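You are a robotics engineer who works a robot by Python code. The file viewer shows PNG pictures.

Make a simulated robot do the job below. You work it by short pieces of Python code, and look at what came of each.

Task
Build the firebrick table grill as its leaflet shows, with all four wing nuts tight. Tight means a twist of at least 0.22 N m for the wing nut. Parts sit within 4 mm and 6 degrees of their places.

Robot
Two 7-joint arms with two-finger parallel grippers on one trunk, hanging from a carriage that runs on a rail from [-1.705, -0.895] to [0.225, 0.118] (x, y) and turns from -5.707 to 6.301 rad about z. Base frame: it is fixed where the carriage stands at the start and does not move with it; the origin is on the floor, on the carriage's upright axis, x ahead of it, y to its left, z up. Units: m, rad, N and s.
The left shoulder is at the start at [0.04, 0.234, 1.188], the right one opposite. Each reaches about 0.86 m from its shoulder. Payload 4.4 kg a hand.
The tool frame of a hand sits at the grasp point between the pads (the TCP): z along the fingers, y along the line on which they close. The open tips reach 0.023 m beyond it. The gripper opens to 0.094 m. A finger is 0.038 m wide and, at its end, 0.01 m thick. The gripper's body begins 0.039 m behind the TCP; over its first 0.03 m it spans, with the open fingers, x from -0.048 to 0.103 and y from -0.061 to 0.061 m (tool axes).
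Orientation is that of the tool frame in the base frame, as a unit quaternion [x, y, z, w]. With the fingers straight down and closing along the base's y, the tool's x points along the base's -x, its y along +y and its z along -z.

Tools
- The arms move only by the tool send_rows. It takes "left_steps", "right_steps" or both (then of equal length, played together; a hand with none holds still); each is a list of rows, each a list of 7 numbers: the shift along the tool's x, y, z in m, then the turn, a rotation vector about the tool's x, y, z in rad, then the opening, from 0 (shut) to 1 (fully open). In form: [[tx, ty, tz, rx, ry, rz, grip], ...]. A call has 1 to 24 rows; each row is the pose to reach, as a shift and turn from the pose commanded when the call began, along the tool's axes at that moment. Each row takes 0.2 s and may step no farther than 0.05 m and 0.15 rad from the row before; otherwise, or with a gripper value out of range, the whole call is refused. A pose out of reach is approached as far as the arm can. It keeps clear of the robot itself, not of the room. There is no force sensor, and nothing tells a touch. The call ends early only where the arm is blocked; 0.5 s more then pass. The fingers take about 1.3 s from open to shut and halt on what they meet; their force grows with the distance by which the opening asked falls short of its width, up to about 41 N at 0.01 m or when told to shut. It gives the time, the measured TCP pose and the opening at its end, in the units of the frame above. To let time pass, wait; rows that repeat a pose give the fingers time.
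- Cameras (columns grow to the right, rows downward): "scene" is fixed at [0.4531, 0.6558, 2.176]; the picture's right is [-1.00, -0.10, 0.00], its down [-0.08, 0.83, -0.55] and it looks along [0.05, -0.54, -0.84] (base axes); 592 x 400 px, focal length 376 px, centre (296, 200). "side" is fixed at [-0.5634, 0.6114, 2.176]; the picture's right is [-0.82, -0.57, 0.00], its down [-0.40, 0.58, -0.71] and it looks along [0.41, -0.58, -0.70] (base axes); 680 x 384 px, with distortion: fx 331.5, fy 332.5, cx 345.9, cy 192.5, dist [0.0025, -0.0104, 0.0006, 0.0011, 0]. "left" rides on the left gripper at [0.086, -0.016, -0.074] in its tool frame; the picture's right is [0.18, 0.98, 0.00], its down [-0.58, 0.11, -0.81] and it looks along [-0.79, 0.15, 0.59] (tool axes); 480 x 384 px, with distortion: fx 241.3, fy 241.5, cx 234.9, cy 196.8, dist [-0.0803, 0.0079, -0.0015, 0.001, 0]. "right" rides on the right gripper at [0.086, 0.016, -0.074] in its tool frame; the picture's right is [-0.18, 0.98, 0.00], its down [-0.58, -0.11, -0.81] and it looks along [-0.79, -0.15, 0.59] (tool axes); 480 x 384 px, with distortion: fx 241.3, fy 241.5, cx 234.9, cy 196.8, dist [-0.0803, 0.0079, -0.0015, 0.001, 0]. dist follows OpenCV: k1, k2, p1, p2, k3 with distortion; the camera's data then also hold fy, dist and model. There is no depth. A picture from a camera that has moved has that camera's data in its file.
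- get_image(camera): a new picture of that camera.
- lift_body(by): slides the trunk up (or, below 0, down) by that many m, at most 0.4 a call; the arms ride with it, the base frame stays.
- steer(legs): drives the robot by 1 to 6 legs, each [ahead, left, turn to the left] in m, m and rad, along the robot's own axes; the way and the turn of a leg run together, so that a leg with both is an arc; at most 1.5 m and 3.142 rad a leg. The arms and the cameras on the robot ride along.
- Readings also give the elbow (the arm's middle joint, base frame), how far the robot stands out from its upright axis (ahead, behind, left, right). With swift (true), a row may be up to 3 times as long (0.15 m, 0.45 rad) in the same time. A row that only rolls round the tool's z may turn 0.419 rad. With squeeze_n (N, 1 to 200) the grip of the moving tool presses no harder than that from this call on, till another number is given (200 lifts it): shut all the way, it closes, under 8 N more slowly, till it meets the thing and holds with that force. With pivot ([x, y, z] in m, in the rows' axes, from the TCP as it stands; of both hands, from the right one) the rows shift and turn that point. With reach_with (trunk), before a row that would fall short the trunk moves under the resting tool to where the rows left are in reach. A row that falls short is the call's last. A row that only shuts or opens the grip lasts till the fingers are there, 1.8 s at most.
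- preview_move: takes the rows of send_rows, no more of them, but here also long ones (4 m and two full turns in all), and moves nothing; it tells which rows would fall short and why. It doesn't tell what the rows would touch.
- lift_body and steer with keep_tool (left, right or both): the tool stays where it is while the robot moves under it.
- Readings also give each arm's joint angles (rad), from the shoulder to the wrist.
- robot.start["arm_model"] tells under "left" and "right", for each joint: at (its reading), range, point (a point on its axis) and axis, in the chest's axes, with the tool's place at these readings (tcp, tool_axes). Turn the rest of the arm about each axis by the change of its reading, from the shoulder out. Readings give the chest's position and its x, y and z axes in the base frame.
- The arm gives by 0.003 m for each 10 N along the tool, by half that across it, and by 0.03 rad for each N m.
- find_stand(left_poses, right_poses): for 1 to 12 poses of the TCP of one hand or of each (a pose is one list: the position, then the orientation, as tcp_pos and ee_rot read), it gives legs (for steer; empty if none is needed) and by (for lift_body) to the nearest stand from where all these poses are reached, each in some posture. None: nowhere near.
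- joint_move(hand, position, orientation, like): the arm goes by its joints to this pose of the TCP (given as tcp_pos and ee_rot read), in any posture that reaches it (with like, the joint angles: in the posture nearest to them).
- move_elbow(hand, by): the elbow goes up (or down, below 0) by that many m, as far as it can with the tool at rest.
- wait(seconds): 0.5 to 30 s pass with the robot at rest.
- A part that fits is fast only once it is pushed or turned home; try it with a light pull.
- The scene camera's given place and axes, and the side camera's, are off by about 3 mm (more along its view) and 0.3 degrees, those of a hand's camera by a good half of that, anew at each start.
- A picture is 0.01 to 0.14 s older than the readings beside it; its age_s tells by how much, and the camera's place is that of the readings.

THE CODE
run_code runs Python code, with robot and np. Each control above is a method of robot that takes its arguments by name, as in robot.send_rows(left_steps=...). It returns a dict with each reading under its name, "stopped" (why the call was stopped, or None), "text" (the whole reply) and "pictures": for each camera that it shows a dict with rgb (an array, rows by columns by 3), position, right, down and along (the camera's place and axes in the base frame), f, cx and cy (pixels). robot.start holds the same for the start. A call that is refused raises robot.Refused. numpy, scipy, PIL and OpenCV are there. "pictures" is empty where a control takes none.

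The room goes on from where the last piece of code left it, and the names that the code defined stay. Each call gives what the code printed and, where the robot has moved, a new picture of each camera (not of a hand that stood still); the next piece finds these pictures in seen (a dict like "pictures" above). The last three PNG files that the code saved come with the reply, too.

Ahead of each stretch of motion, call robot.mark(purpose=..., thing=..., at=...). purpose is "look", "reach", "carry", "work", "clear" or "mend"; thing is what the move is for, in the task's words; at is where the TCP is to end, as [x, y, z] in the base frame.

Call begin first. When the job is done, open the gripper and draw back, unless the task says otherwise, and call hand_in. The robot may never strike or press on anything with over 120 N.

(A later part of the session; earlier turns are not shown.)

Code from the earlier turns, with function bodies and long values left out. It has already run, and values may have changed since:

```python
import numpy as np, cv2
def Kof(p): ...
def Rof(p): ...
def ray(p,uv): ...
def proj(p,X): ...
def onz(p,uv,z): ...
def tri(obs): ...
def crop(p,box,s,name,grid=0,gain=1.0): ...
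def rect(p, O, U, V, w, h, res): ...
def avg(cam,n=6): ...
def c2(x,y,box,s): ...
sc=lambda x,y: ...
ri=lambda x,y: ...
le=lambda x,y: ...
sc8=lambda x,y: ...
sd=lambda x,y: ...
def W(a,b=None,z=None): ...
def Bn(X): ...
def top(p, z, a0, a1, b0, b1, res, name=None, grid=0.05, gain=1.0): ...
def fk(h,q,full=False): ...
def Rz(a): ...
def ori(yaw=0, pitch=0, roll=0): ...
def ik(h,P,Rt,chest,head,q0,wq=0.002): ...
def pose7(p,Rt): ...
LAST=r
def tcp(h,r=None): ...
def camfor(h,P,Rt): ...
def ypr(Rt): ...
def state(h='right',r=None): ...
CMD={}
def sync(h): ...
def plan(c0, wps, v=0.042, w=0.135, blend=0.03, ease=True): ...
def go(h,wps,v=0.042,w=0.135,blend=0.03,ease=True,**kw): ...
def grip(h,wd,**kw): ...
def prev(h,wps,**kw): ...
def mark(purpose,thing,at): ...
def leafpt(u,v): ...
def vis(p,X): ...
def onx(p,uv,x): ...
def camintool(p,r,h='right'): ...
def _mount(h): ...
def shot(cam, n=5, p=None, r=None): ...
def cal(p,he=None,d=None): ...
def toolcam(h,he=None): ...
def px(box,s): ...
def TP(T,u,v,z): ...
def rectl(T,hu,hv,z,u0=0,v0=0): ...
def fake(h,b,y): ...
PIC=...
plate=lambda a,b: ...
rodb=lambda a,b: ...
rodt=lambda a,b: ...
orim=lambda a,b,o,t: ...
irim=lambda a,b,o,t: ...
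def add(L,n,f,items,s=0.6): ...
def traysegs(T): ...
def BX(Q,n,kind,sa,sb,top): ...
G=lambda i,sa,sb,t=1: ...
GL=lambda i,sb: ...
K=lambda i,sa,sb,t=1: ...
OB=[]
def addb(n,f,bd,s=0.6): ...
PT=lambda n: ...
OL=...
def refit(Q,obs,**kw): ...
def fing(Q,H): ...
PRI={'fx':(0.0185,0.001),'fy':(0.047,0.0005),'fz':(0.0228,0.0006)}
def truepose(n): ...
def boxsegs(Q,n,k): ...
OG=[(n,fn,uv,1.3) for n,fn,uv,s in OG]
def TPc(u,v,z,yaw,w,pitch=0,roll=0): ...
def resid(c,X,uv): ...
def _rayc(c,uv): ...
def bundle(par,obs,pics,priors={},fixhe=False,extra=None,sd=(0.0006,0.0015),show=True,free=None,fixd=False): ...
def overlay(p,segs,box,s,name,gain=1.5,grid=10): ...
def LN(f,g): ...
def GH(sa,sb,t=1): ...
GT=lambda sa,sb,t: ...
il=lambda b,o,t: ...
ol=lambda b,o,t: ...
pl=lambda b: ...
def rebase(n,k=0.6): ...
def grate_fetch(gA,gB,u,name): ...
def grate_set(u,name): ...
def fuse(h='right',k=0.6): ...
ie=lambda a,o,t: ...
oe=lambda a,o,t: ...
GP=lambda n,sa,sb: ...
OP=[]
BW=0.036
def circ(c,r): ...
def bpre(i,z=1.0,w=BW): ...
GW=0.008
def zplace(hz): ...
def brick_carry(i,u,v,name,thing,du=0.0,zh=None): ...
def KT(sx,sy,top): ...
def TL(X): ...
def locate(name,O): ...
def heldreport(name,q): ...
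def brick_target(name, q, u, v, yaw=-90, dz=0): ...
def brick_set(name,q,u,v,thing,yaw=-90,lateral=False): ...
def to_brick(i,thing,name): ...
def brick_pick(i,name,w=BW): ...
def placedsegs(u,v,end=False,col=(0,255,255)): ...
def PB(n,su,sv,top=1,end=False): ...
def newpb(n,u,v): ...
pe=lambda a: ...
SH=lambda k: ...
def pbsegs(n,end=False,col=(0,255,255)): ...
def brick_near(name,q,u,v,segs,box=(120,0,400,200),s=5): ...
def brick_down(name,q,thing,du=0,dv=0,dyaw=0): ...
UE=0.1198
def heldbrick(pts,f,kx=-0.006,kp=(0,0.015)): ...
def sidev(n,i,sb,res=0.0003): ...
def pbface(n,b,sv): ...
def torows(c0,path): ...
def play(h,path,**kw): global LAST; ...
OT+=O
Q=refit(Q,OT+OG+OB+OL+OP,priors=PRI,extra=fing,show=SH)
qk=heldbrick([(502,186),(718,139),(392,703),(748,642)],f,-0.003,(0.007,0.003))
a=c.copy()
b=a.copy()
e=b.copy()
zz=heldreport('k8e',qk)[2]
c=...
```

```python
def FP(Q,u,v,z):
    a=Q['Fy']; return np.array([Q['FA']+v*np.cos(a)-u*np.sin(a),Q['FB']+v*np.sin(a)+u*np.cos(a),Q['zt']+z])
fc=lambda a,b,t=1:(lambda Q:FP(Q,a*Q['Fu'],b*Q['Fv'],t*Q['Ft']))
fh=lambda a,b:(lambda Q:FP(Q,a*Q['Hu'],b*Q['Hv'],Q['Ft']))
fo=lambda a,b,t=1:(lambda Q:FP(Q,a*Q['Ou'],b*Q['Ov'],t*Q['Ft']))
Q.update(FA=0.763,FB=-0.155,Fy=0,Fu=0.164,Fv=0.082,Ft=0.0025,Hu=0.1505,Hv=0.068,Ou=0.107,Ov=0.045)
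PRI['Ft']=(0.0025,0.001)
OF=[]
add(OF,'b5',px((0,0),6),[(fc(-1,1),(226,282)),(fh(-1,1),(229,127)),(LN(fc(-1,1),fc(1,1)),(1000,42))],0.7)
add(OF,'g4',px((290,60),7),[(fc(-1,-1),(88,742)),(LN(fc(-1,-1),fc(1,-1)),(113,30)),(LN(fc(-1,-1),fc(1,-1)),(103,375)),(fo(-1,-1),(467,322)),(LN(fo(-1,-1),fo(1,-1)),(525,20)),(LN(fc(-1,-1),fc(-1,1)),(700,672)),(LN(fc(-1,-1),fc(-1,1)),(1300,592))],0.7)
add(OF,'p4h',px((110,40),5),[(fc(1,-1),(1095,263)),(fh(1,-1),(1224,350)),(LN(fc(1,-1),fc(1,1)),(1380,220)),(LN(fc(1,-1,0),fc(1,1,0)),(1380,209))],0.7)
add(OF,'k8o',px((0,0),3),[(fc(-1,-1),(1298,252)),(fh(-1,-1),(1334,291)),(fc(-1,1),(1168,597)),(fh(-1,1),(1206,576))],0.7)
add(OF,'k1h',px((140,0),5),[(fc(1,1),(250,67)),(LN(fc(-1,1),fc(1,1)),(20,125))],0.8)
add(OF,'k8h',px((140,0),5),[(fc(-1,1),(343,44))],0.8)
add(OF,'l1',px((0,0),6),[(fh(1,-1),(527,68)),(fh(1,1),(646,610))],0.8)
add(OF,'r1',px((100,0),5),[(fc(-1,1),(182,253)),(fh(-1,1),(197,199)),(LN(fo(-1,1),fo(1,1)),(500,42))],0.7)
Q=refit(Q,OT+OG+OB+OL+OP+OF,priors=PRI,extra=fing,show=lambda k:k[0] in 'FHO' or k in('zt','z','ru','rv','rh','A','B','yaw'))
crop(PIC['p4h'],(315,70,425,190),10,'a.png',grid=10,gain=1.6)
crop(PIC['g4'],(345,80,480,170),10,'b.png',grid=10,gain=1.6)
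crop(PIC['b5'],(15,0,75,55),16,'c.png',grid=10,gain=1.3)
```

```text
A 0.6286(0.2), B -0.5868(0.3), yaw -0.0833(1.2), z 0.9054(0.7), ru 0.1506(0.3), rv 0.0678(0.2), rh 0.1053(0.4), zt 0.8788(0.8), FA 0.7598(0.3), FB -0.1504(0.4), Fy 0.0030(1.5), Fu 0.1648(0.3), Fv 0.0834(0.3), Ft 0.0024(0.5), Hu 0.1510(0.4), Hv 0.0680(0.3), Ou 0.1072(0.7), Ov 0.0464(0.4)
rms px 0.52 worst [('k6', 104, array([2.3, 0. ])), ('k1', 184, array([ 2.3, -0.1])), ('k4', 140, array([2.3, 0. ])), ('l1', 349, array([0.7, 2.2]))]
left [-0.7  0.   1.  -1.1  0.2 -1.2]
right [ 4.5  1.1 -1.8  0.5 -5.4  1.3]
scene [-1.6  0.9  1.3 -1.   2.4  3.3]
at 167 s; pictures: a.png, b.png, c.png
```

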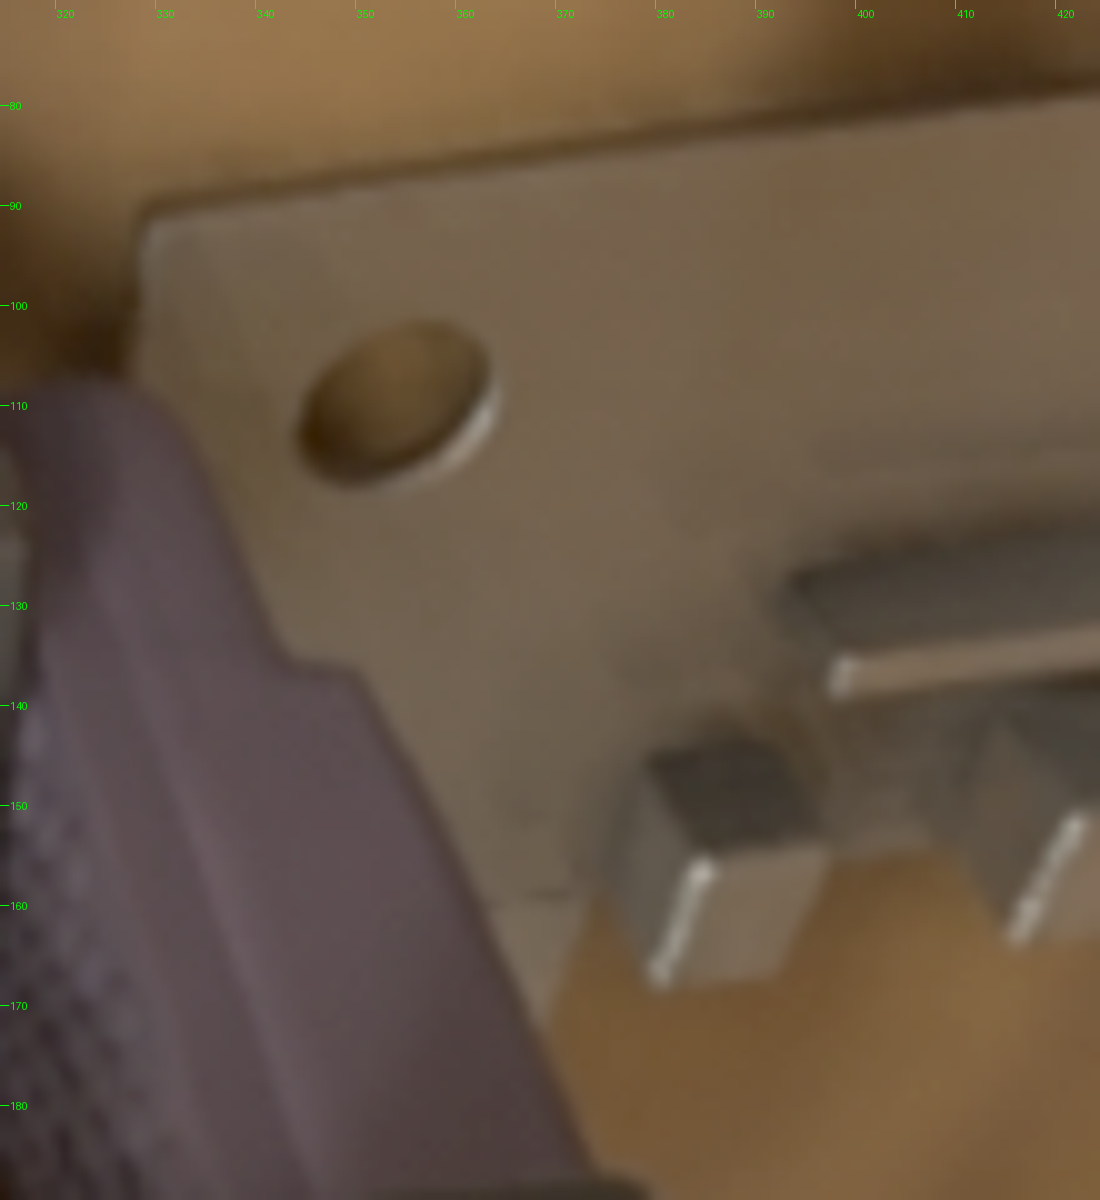

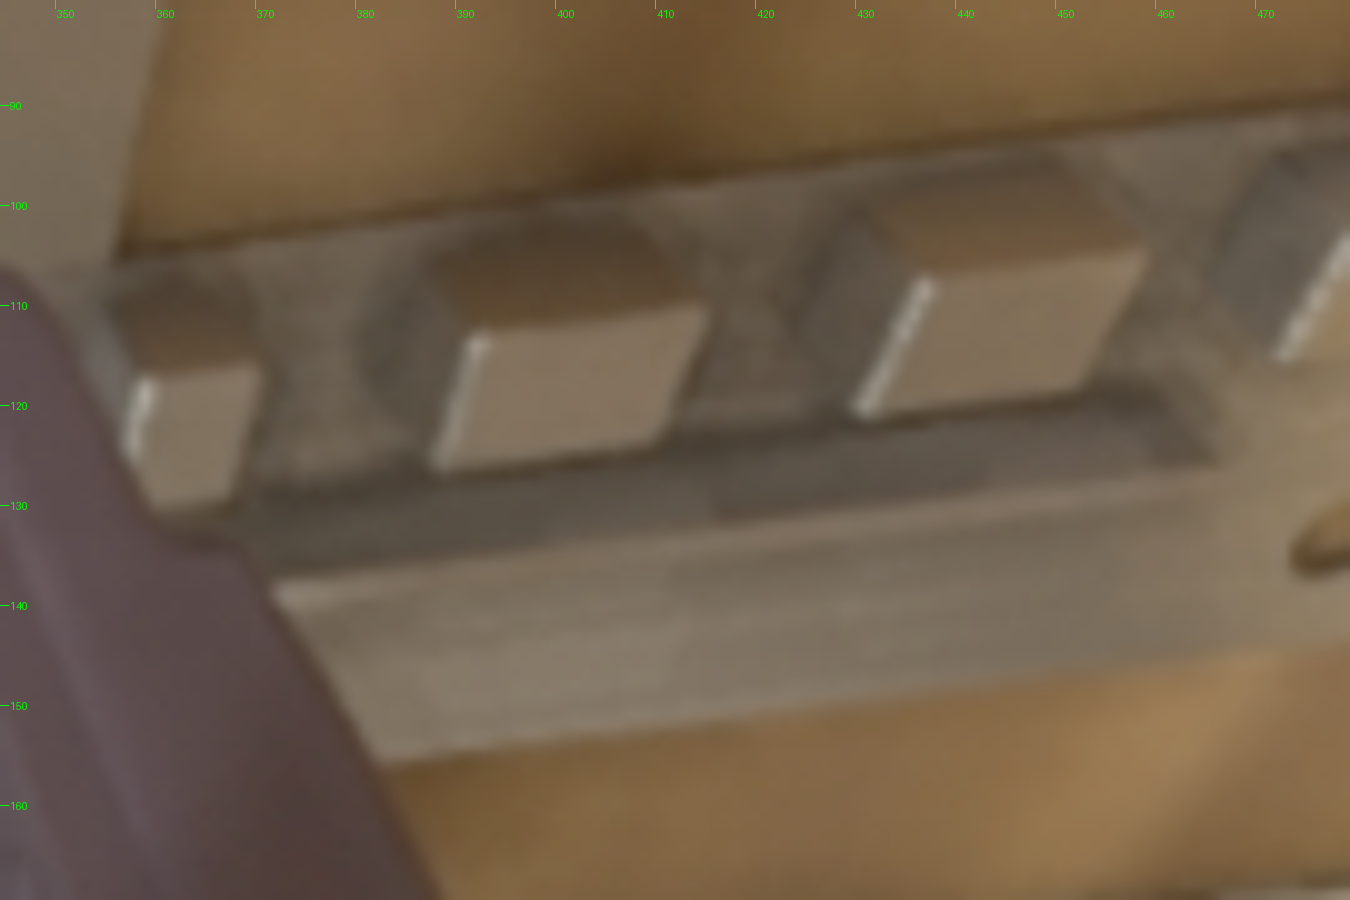

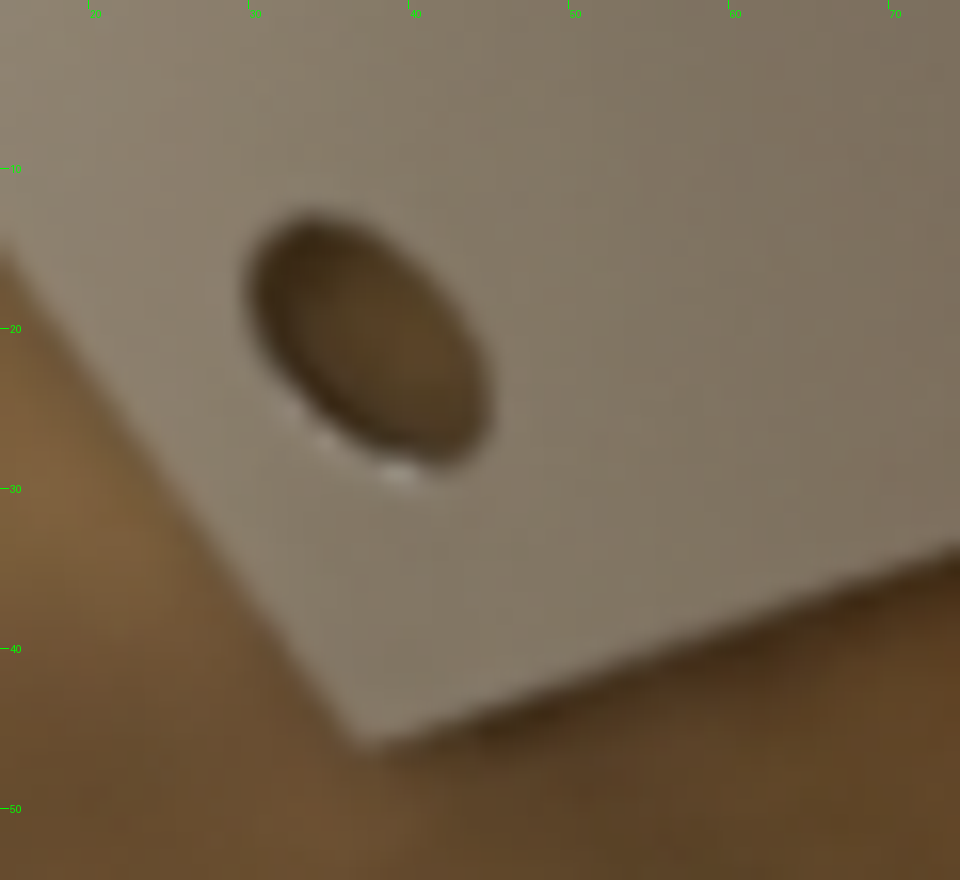

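```python
VS=-(Q['Fv']+Q['Ov'])/2
def FPc(u,v,z,yaw,w,pitch=0,roll=0): return list(FP(Q,u,v,z))+[yaw+np.degrees(Q['Fy']),pitch,roll,w]
c=CMD['right'].copy(); c[2]=1.052; c[4:6]=0
mark('reach','top frame',FPc(0,VS,0.023,-90,0.054))
go('right',[c,[0.655,-0.36,1.055,-35,0,0,0.045],FPc(-0.01,VS,0.10,-88,0.054),FPc(0,VS,0.042,-90,0.054)],blend=0.035)
PIC['f0']=shot('right'); print(rebase('f0',0))
def framesegs(Q):
    c=[(1,1),(1,-1),(-1,-1),(-1,1),(1,1)]
    return [[fc(a,b)(Q) for a,b in c],[fo(a,b)(Q) for a,b in c]]+[circ(fh(a,b)(Q),0.0052) for a,b in c[:4]]
overlay(PIC['f0'],framesegs(Q),(120,0,480,250),4,'a.png',gain=1.4)
crop(PIC['f0'],(120,0,480,250),4,'b.png',grid=10,gain=1.4)
```

```text
right tcp [ 0.6952 -0.1522  0.9195] ypr [-90.21  -0.1   -0.06] w 0.0536 q [1.389, 0.707, -1.669, 1.998, -1.785, 1.433, -0.257] elb [ 0.582 -0.456  1.131] t 170.4 stopped None
[ 0.6  -1.26 -1.57 -0.41 -0.05 -0.09]
at 170 s; pictures: scene, right, side, a.png, b.png
```

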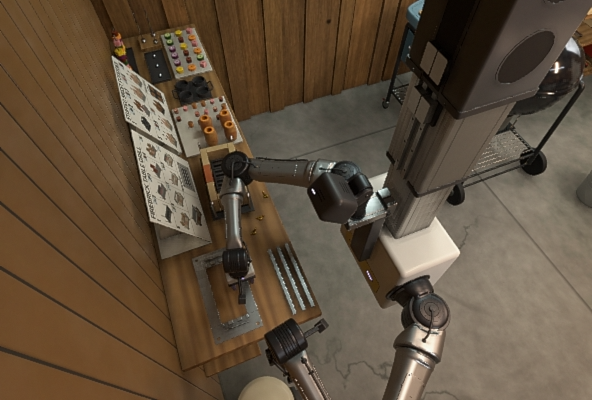

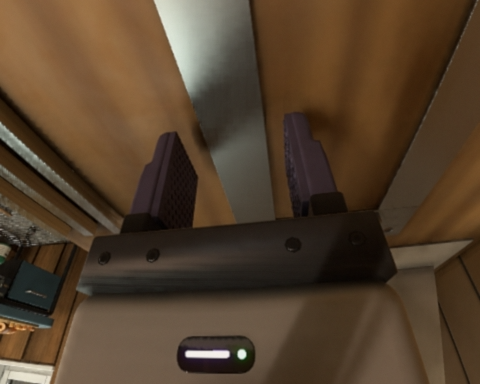

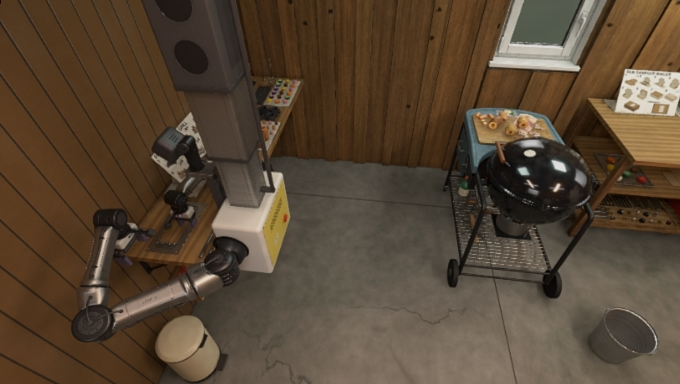

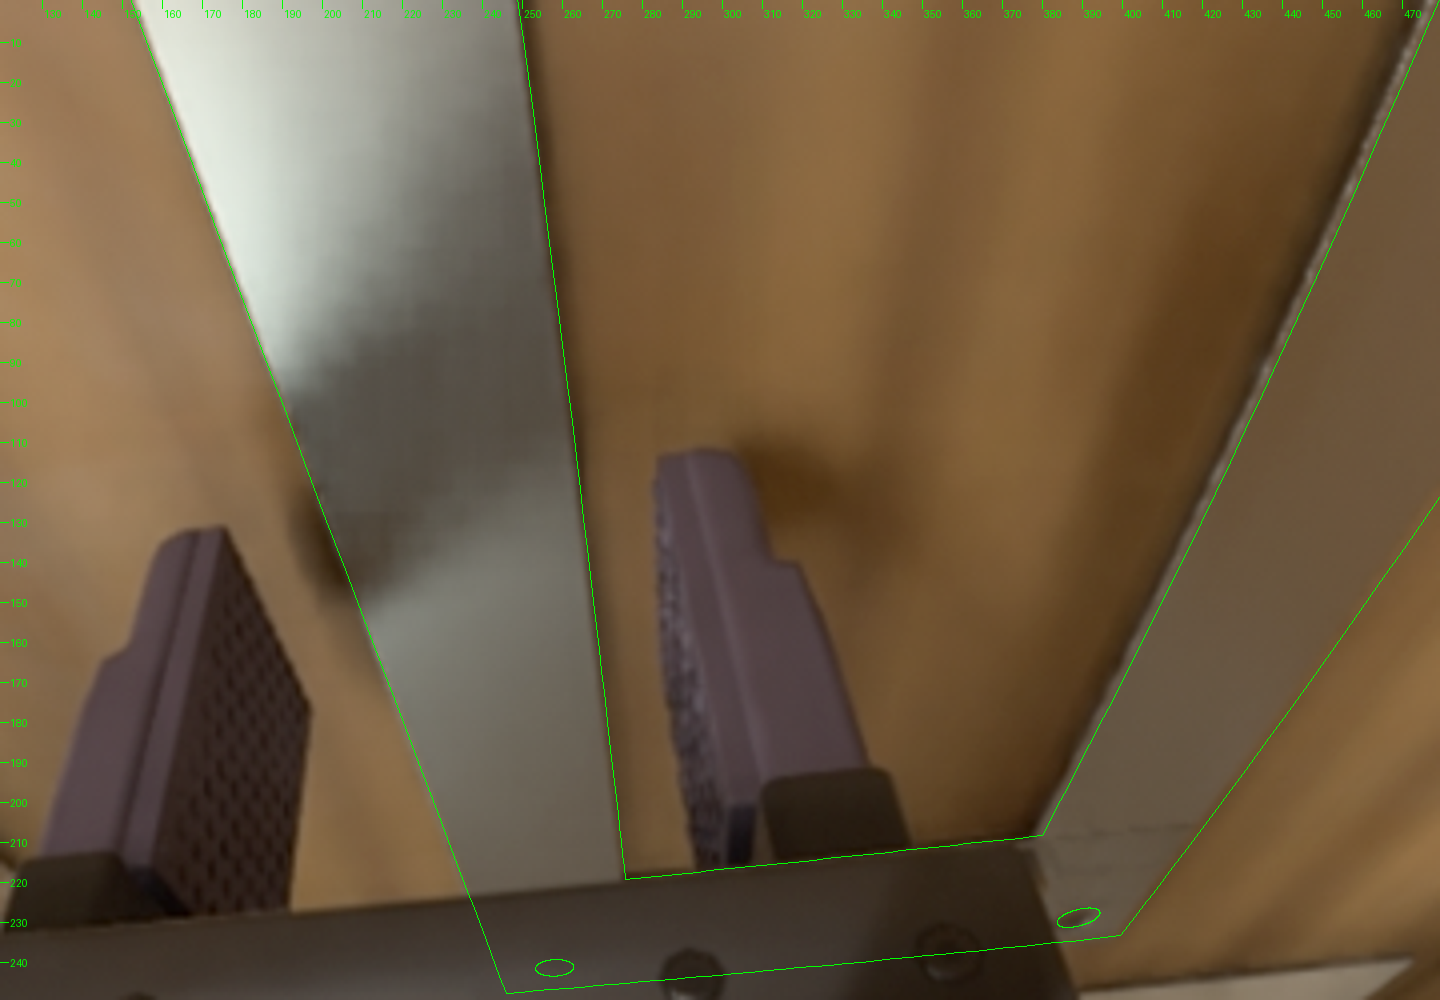

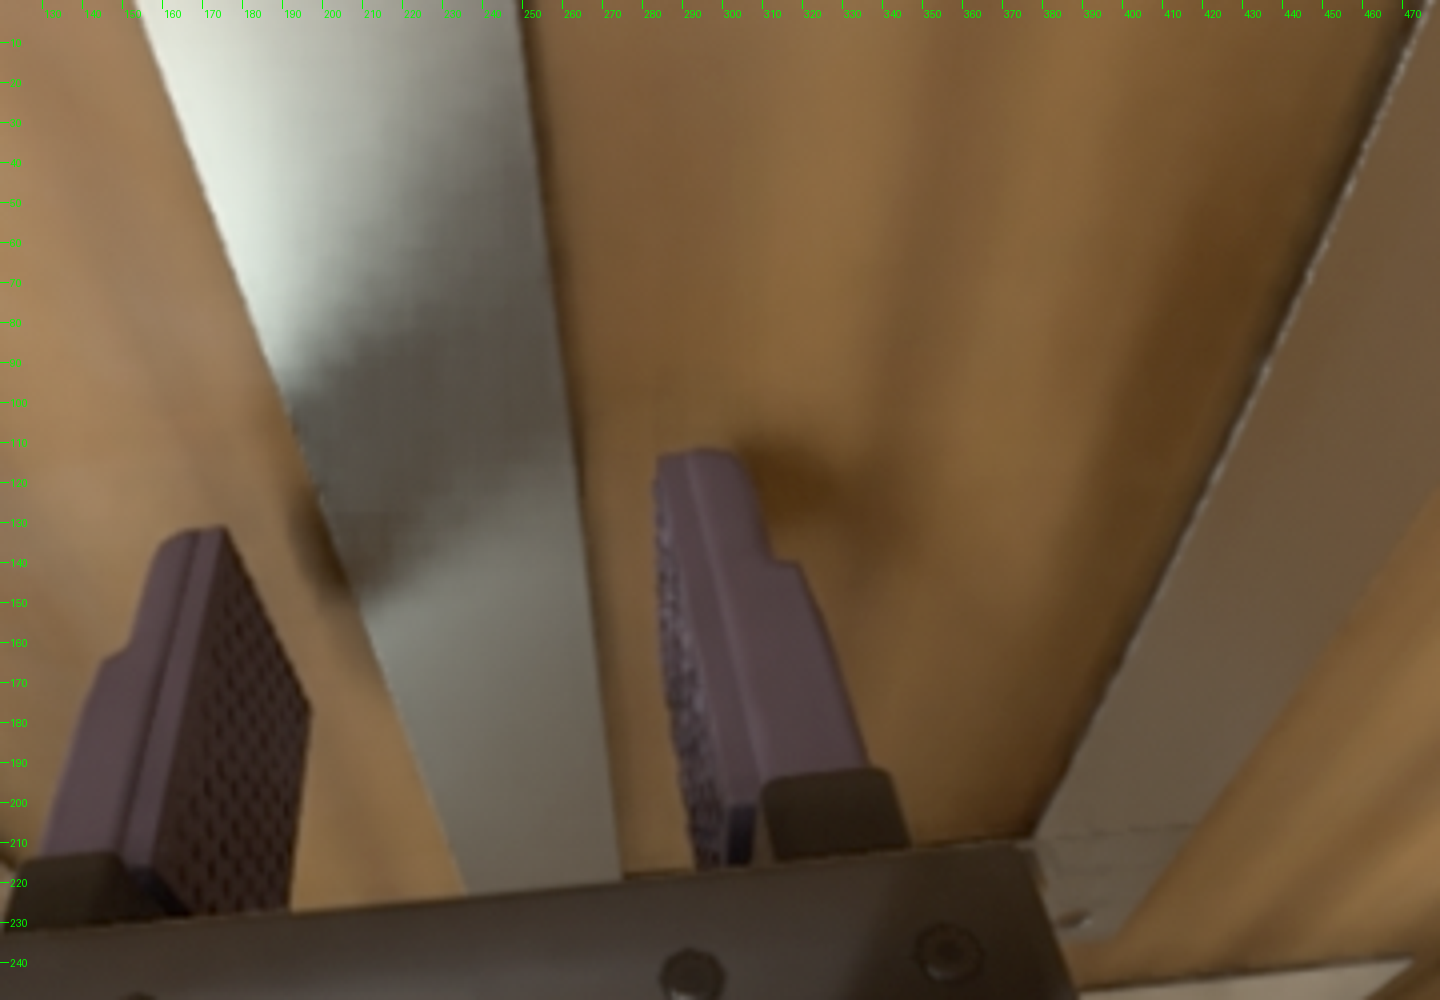

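```python
rebase('f0',0.9)
go('right',FPc(0,VS,0.0210,-90,0.054),v=0.008)
grip('right',0.0)
PIC['f1']=shot('right'); print(rebase('f1',0))
mark('carry','top frame',TPc(0,VS,Q['z']+Q['bh']+0.023,-90,0))
c=CMD['right'].copy(); c[2]+=0.014
go('right',c,v=0.004)
PIC['f2']=shot('right',n=3); print(rebase('f2',0))
crop(PIC['f1'],(120,0,480,250),4,'a.png',grid=10,gain=1.4)
crop(PIC['f2'],(120,0,480,250),4,'b.png',grid=10,gain=1.4)
```

```text
right tcp [ 0.6955 -0.1509  0.9032] ypr [-89.7   -0.1   -0.06] w 0.0534 q [1.361, 0.7, -1.682, 1.984, -1.82, 1.412, -0.264] elb [ 0.585 -0.449  1.124] t 171.4 stopped None
right tcp [ 0.6952 -0.151   0.9032] ypr [-89.96  -0.     0.  ] w 0.0371 q [1.361, 0.7, -1.682, 1.986, -1.82, 1.412, -0.258] elb [ 0.582 -0.454  1.123] t 172.8 stopped None
[-0.03 -0.27  3.91 -0.06  0.    0.01]
right tcp [ 0.6948 -0.1508  0.9138] ypr [-90.11  -0.     0.  ] w 0.0372 q [1.375, 0.702, -1.672, 1.997, -1.803, 1.428, -0.255] elb [ 0.581 -0.454  1.128] t 174.3 stopped None
[-0.35  0.65 -0.09 -0.23  0.    0.02]
at 174 s; pictures: scene, right, side, a.png, b.png
```

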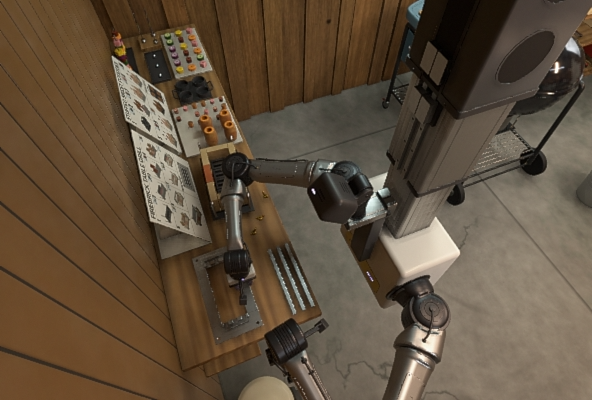

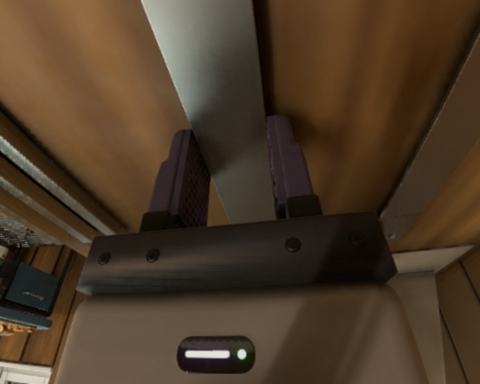

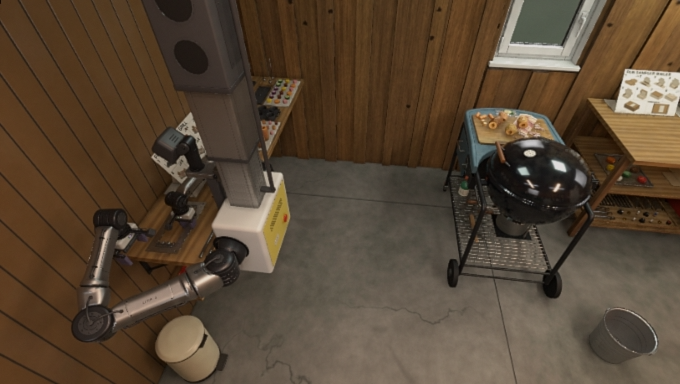

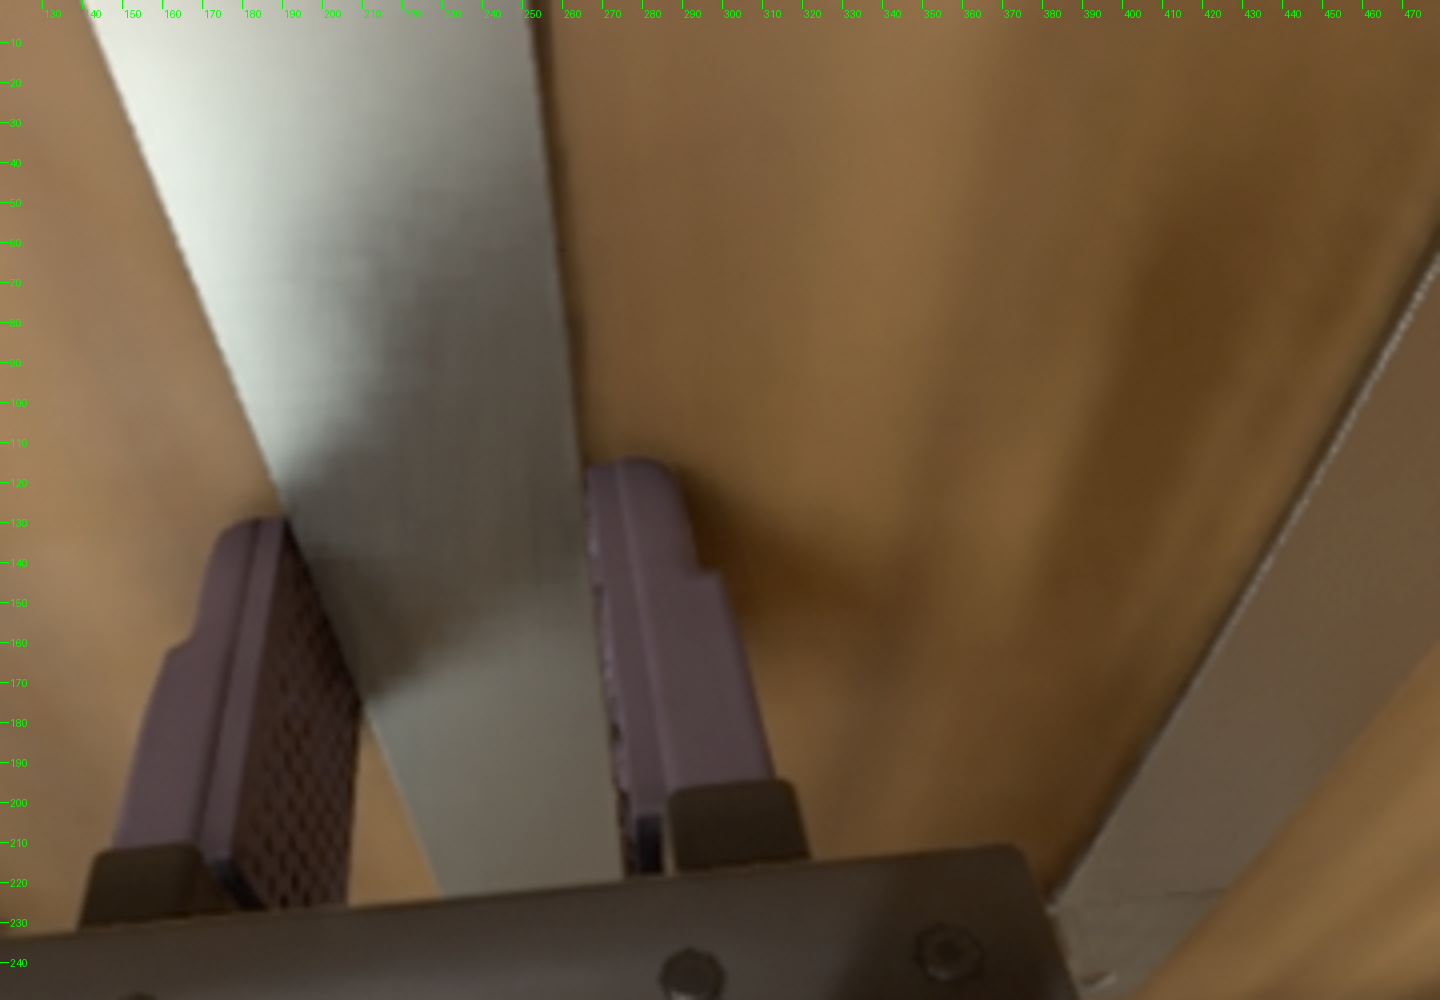

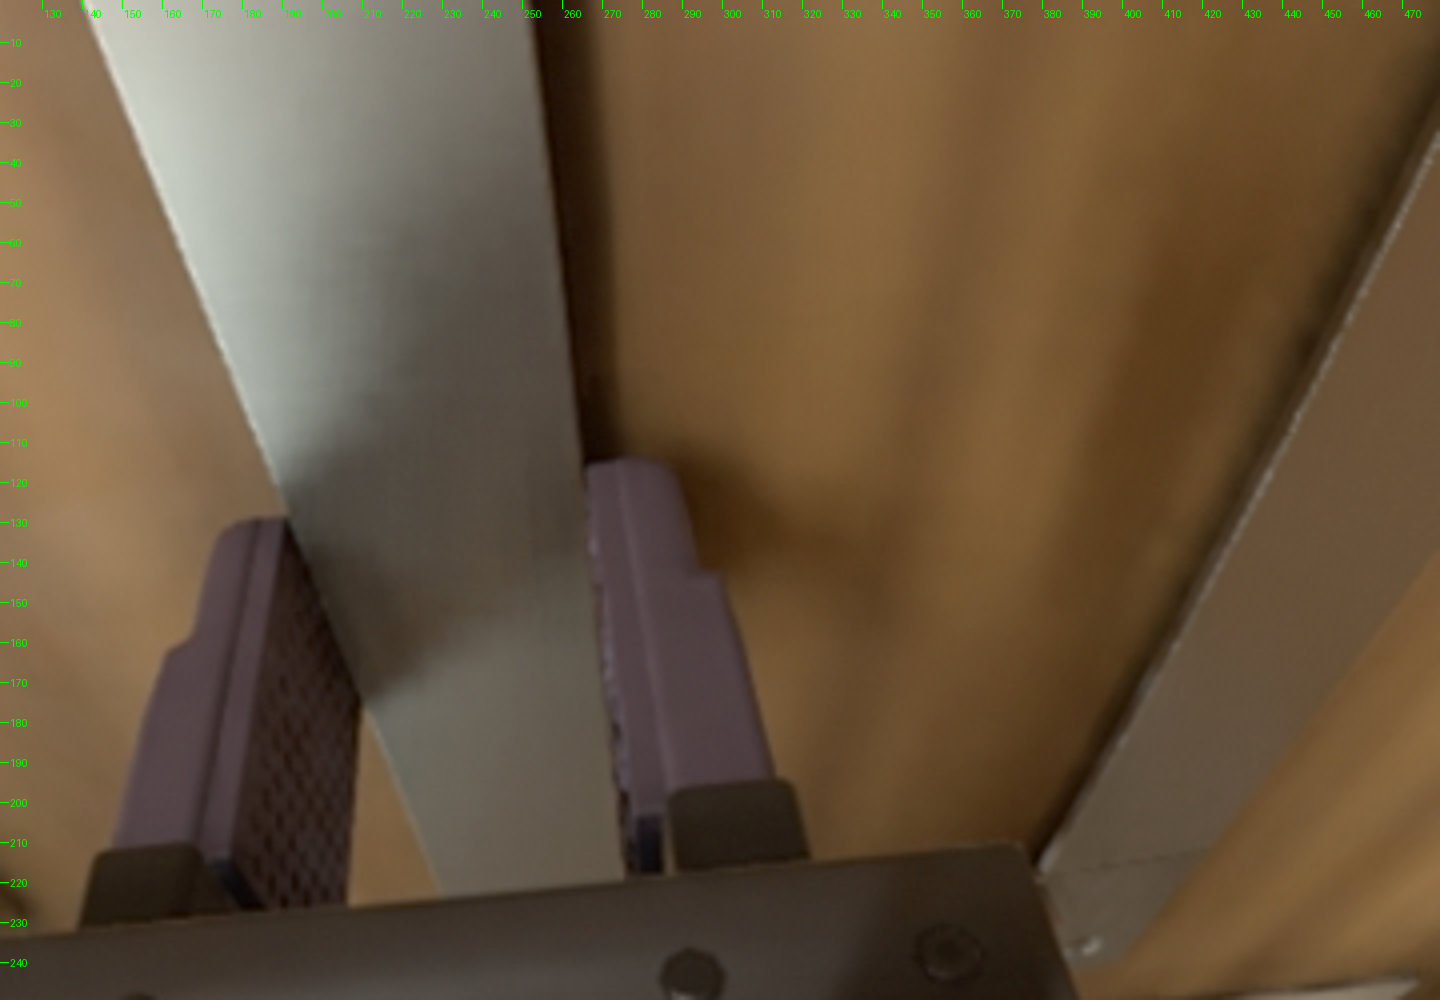

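```python
import inspect
from PIL import Image
import cv2
p1=PIC['f1'];p2=PIC['f2']
print(p1.keys())
a=np.hstack([cv2.resize(p1['rgb'],None,fx=2,fy=2,interpolation=cv2.INTER_CUBIC),cv2.resize(p2['rgb'],None,fx=2,fy=2,interpolation=cv2.INTER_CUBIC)])
Image.fromarray(np.clip(a*1.3,0,255).astype(np.uint8)).save('f12.png')
sc=shot('scene'); sd=shot('side')
Image.fromarray(cv2.resize(np.clip(sc['rgb'],0,255).astype(np.uint8),None,fx=2.5,fy=2.5,interpolation=cv2.INTER_CUBIC)).save('sc.png')
Image.fromarray(cv2.resize(np.clip(sd['rgb'],0,255).astype(np.uint8),None,fx=2.5,fy=2.5,interpolation=cv2.INTER_CUBIC)).save('sd.png')
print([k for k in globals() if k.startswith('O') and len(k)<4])
print(OF[:3], len(OF))
```

```text
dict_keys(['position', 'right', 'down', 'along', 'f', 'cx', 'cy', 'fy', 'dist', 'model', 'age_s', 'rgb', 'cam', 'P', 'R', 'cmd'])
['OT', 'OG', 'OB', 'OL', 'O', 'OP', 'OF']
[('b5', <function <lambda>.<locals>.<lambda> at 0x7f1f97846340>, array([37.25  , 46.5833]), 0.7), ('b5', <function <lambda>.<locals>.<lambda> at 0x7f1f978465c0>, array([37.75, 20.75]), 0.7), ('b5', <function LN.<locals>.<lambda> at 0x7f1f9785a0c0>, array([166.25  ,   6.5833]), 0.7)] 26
at 174 s; pictures: f12.png, sc.png, sd.png
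```

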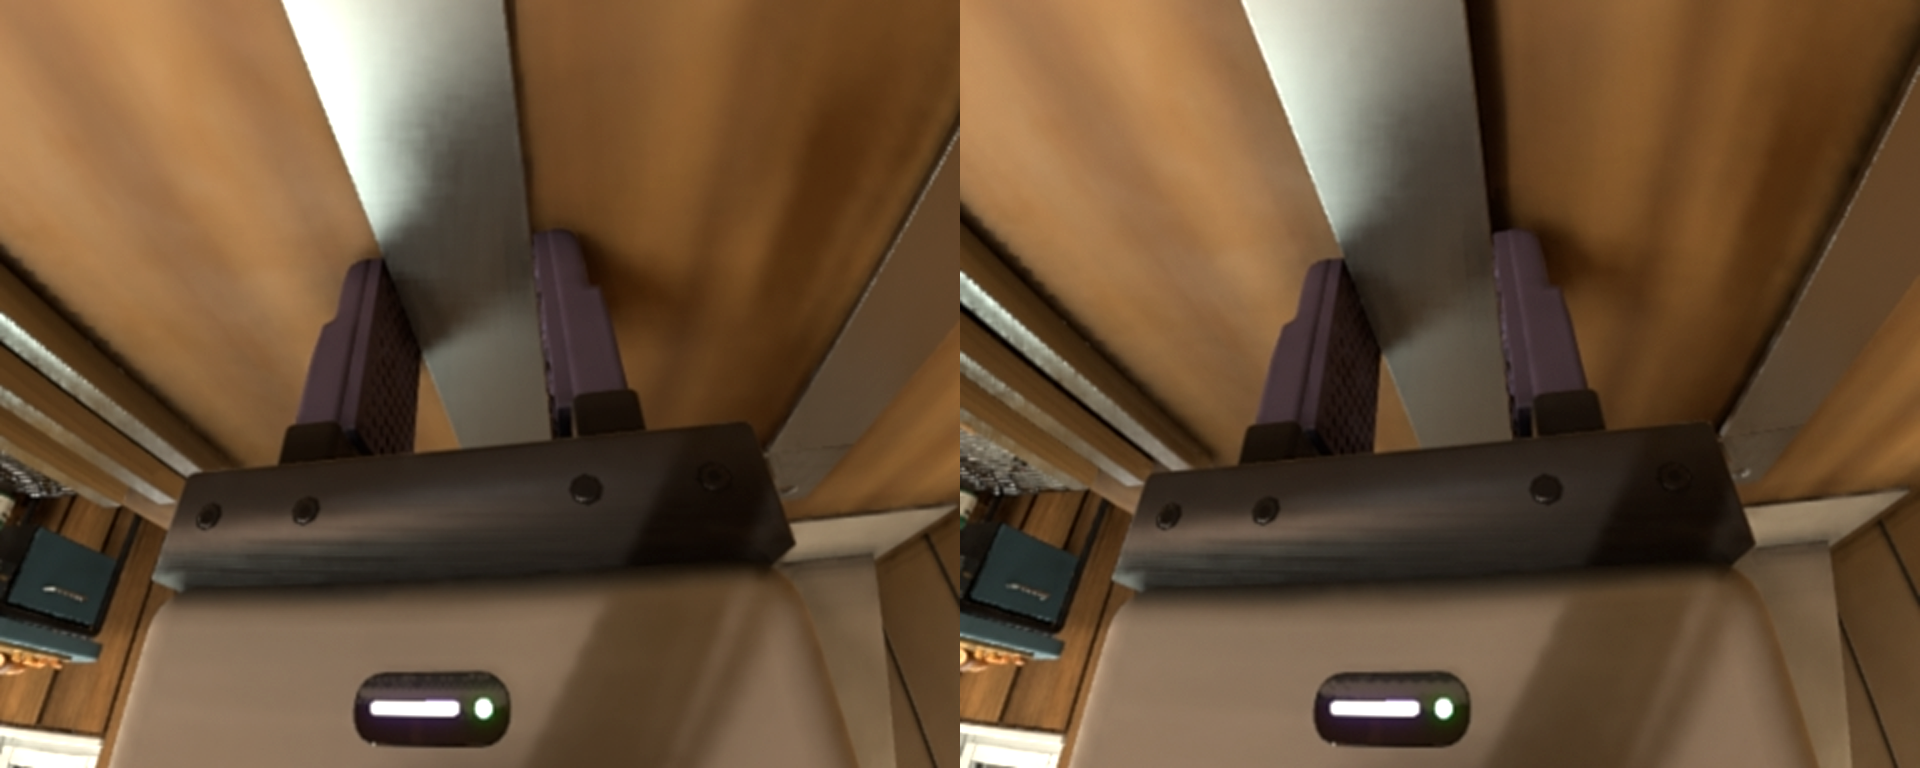

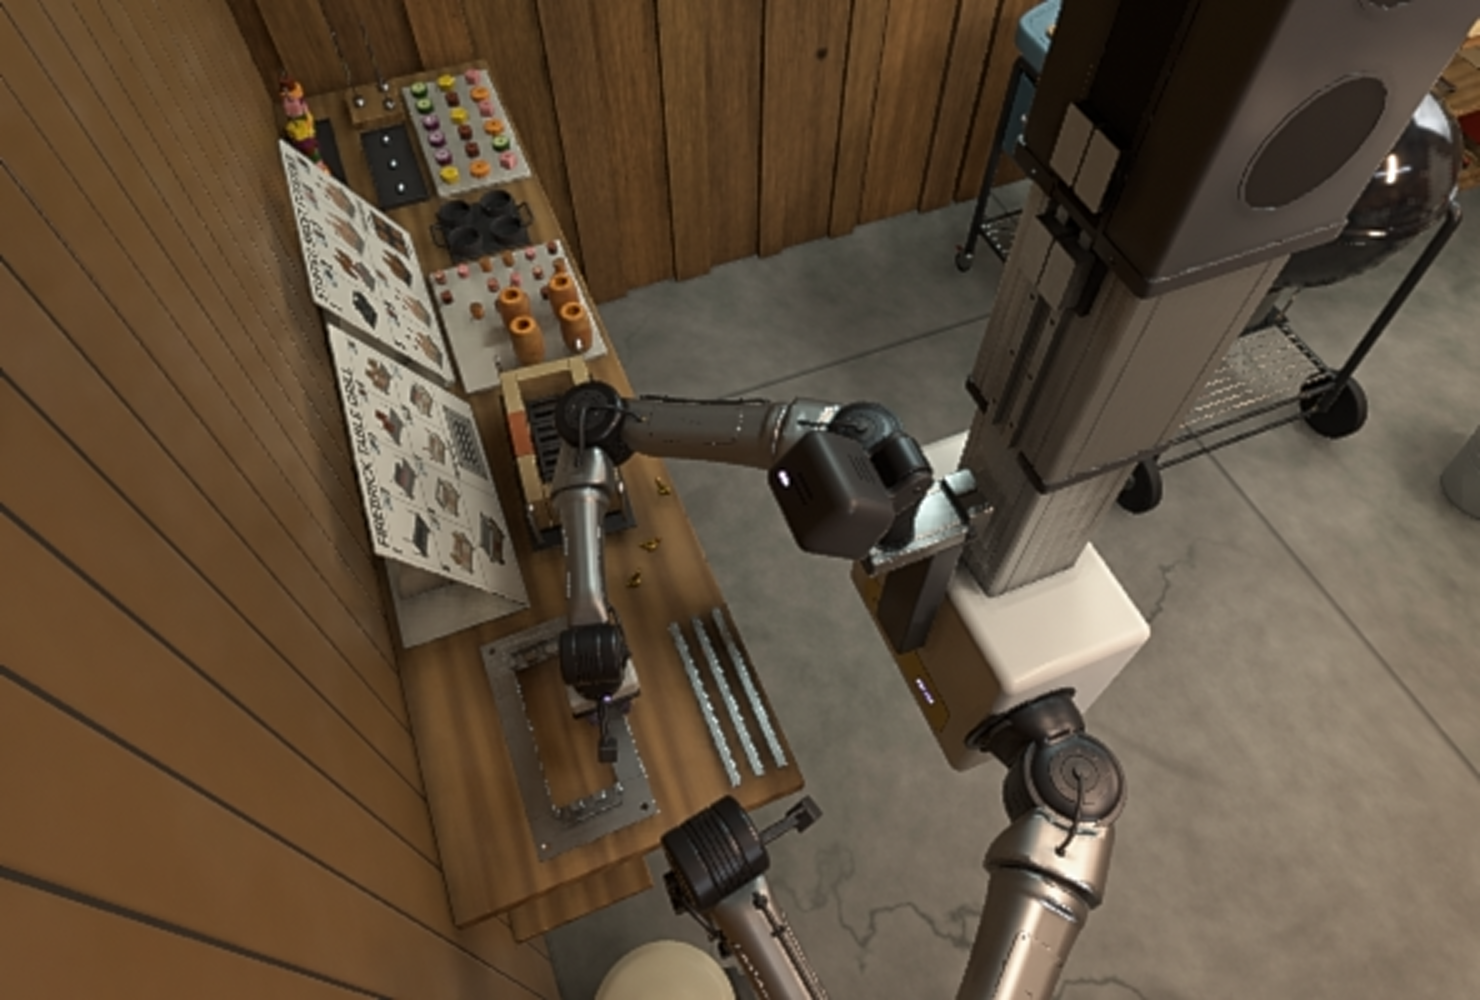

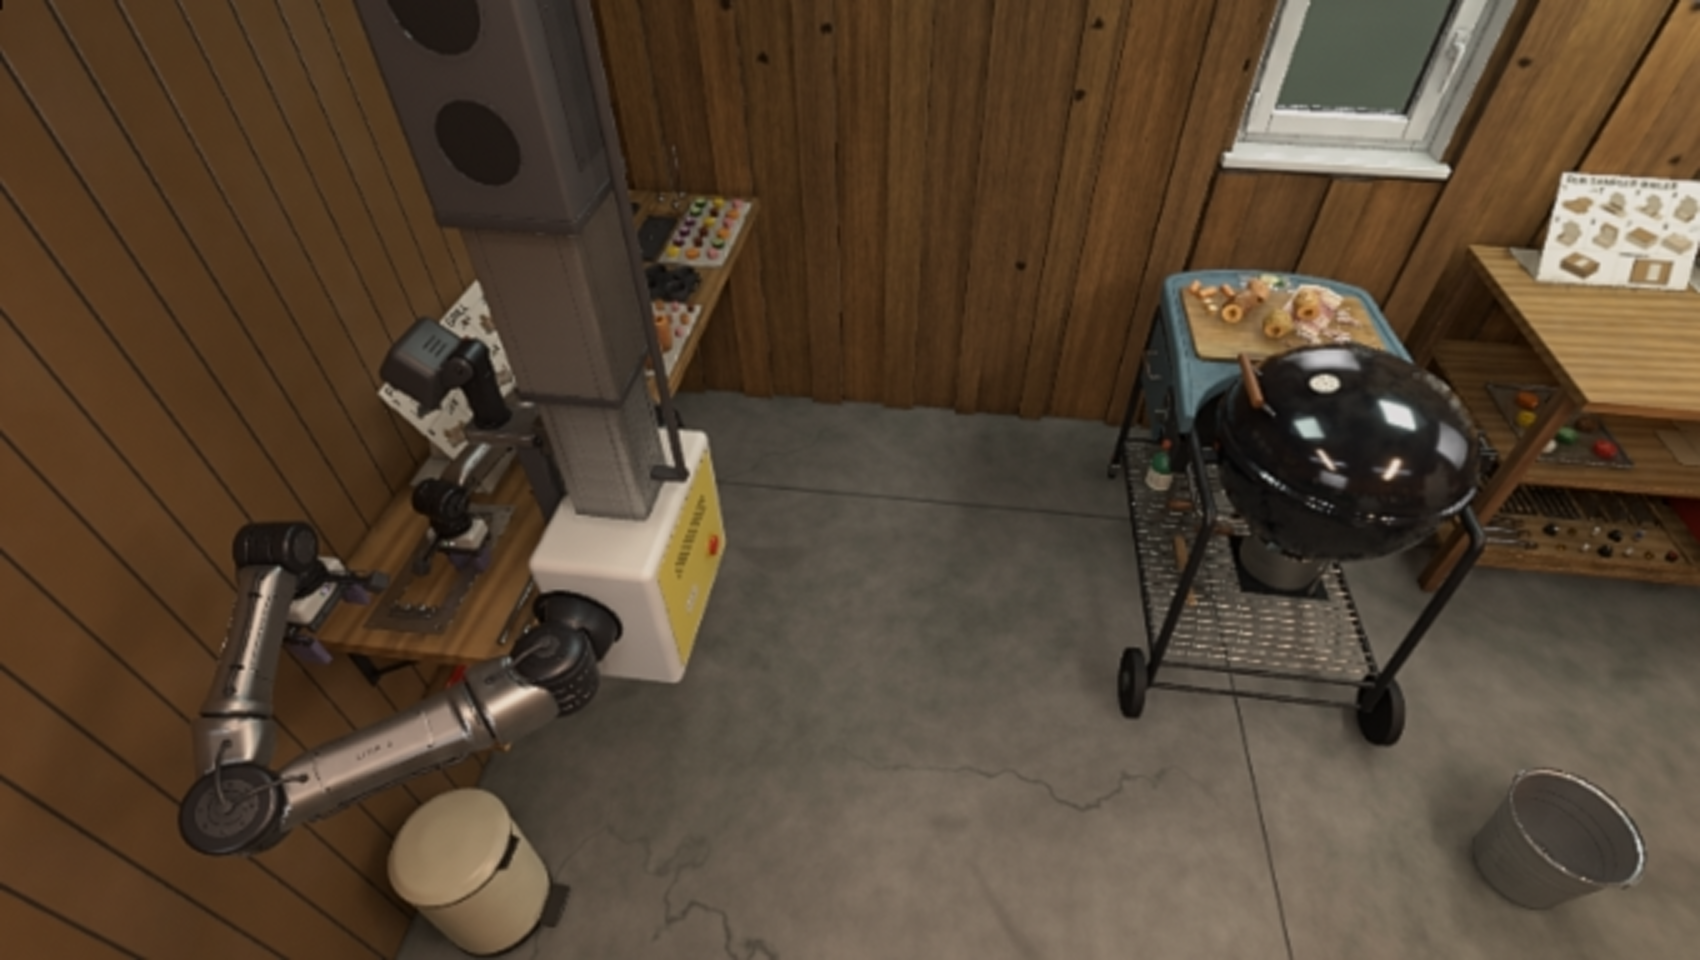

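```python
def z(p,box,s,g=1.8):
    x0,y0,x1,y1=box
    return np.clip(cv2.resize(p['rgb'][y0:y1,x0:x1].astype(np.float32),None,fx=s,fy=s,interpolation=cv2.INTER_CUBIC)*g,0,255).astype(np.uint8)
a=np.hstack([z(p1,(160,90,320,240),6),z(p2,(160,90,320,240),6)])
Image.fromarray(a).save('f12.png')
overlay(PIC['f1'],framesegs(Q),(240,0,480,280),4,'o1.png')
overlay(PIC['f2'],framesegs(Q),(240,0,480,280),4,'o2.png')
print(state() if callable(state) else state)
print(LAST['text'] if 'text' in LAST else LAST.keys())
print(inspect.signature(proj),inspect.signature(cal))
```

```text
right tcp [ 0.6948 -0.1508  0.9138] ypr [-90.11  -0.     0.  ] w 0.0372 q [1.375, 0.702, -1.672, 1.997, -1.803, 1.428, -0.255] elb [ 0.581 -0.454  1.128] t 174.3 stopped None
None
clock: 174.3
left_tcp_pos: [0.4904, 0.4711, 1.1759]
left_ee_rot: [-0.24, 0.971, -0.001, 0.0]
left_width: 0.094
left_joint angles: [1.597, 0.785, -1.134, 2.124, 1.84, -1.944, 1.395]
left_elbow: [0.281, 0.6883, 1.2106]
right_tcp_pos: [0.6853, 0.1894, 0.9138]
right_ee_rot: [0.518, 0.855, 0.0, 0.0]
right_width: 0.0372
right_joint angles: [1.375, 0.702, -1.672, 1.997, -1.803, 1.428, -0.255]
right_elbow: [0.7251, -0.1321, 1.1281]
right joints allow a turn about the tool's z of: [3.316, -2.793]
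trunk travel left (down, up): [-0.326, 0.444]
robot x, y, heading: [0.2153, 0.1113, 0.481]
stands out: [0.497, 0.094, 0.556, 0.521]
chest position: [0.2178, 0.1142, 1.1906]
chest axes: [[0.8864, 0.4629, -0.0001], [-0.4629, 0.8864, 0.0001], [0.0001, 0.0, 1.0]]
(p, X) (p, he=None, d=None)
at 174 s; pictures: f12.png, o1.png, o2.png
```

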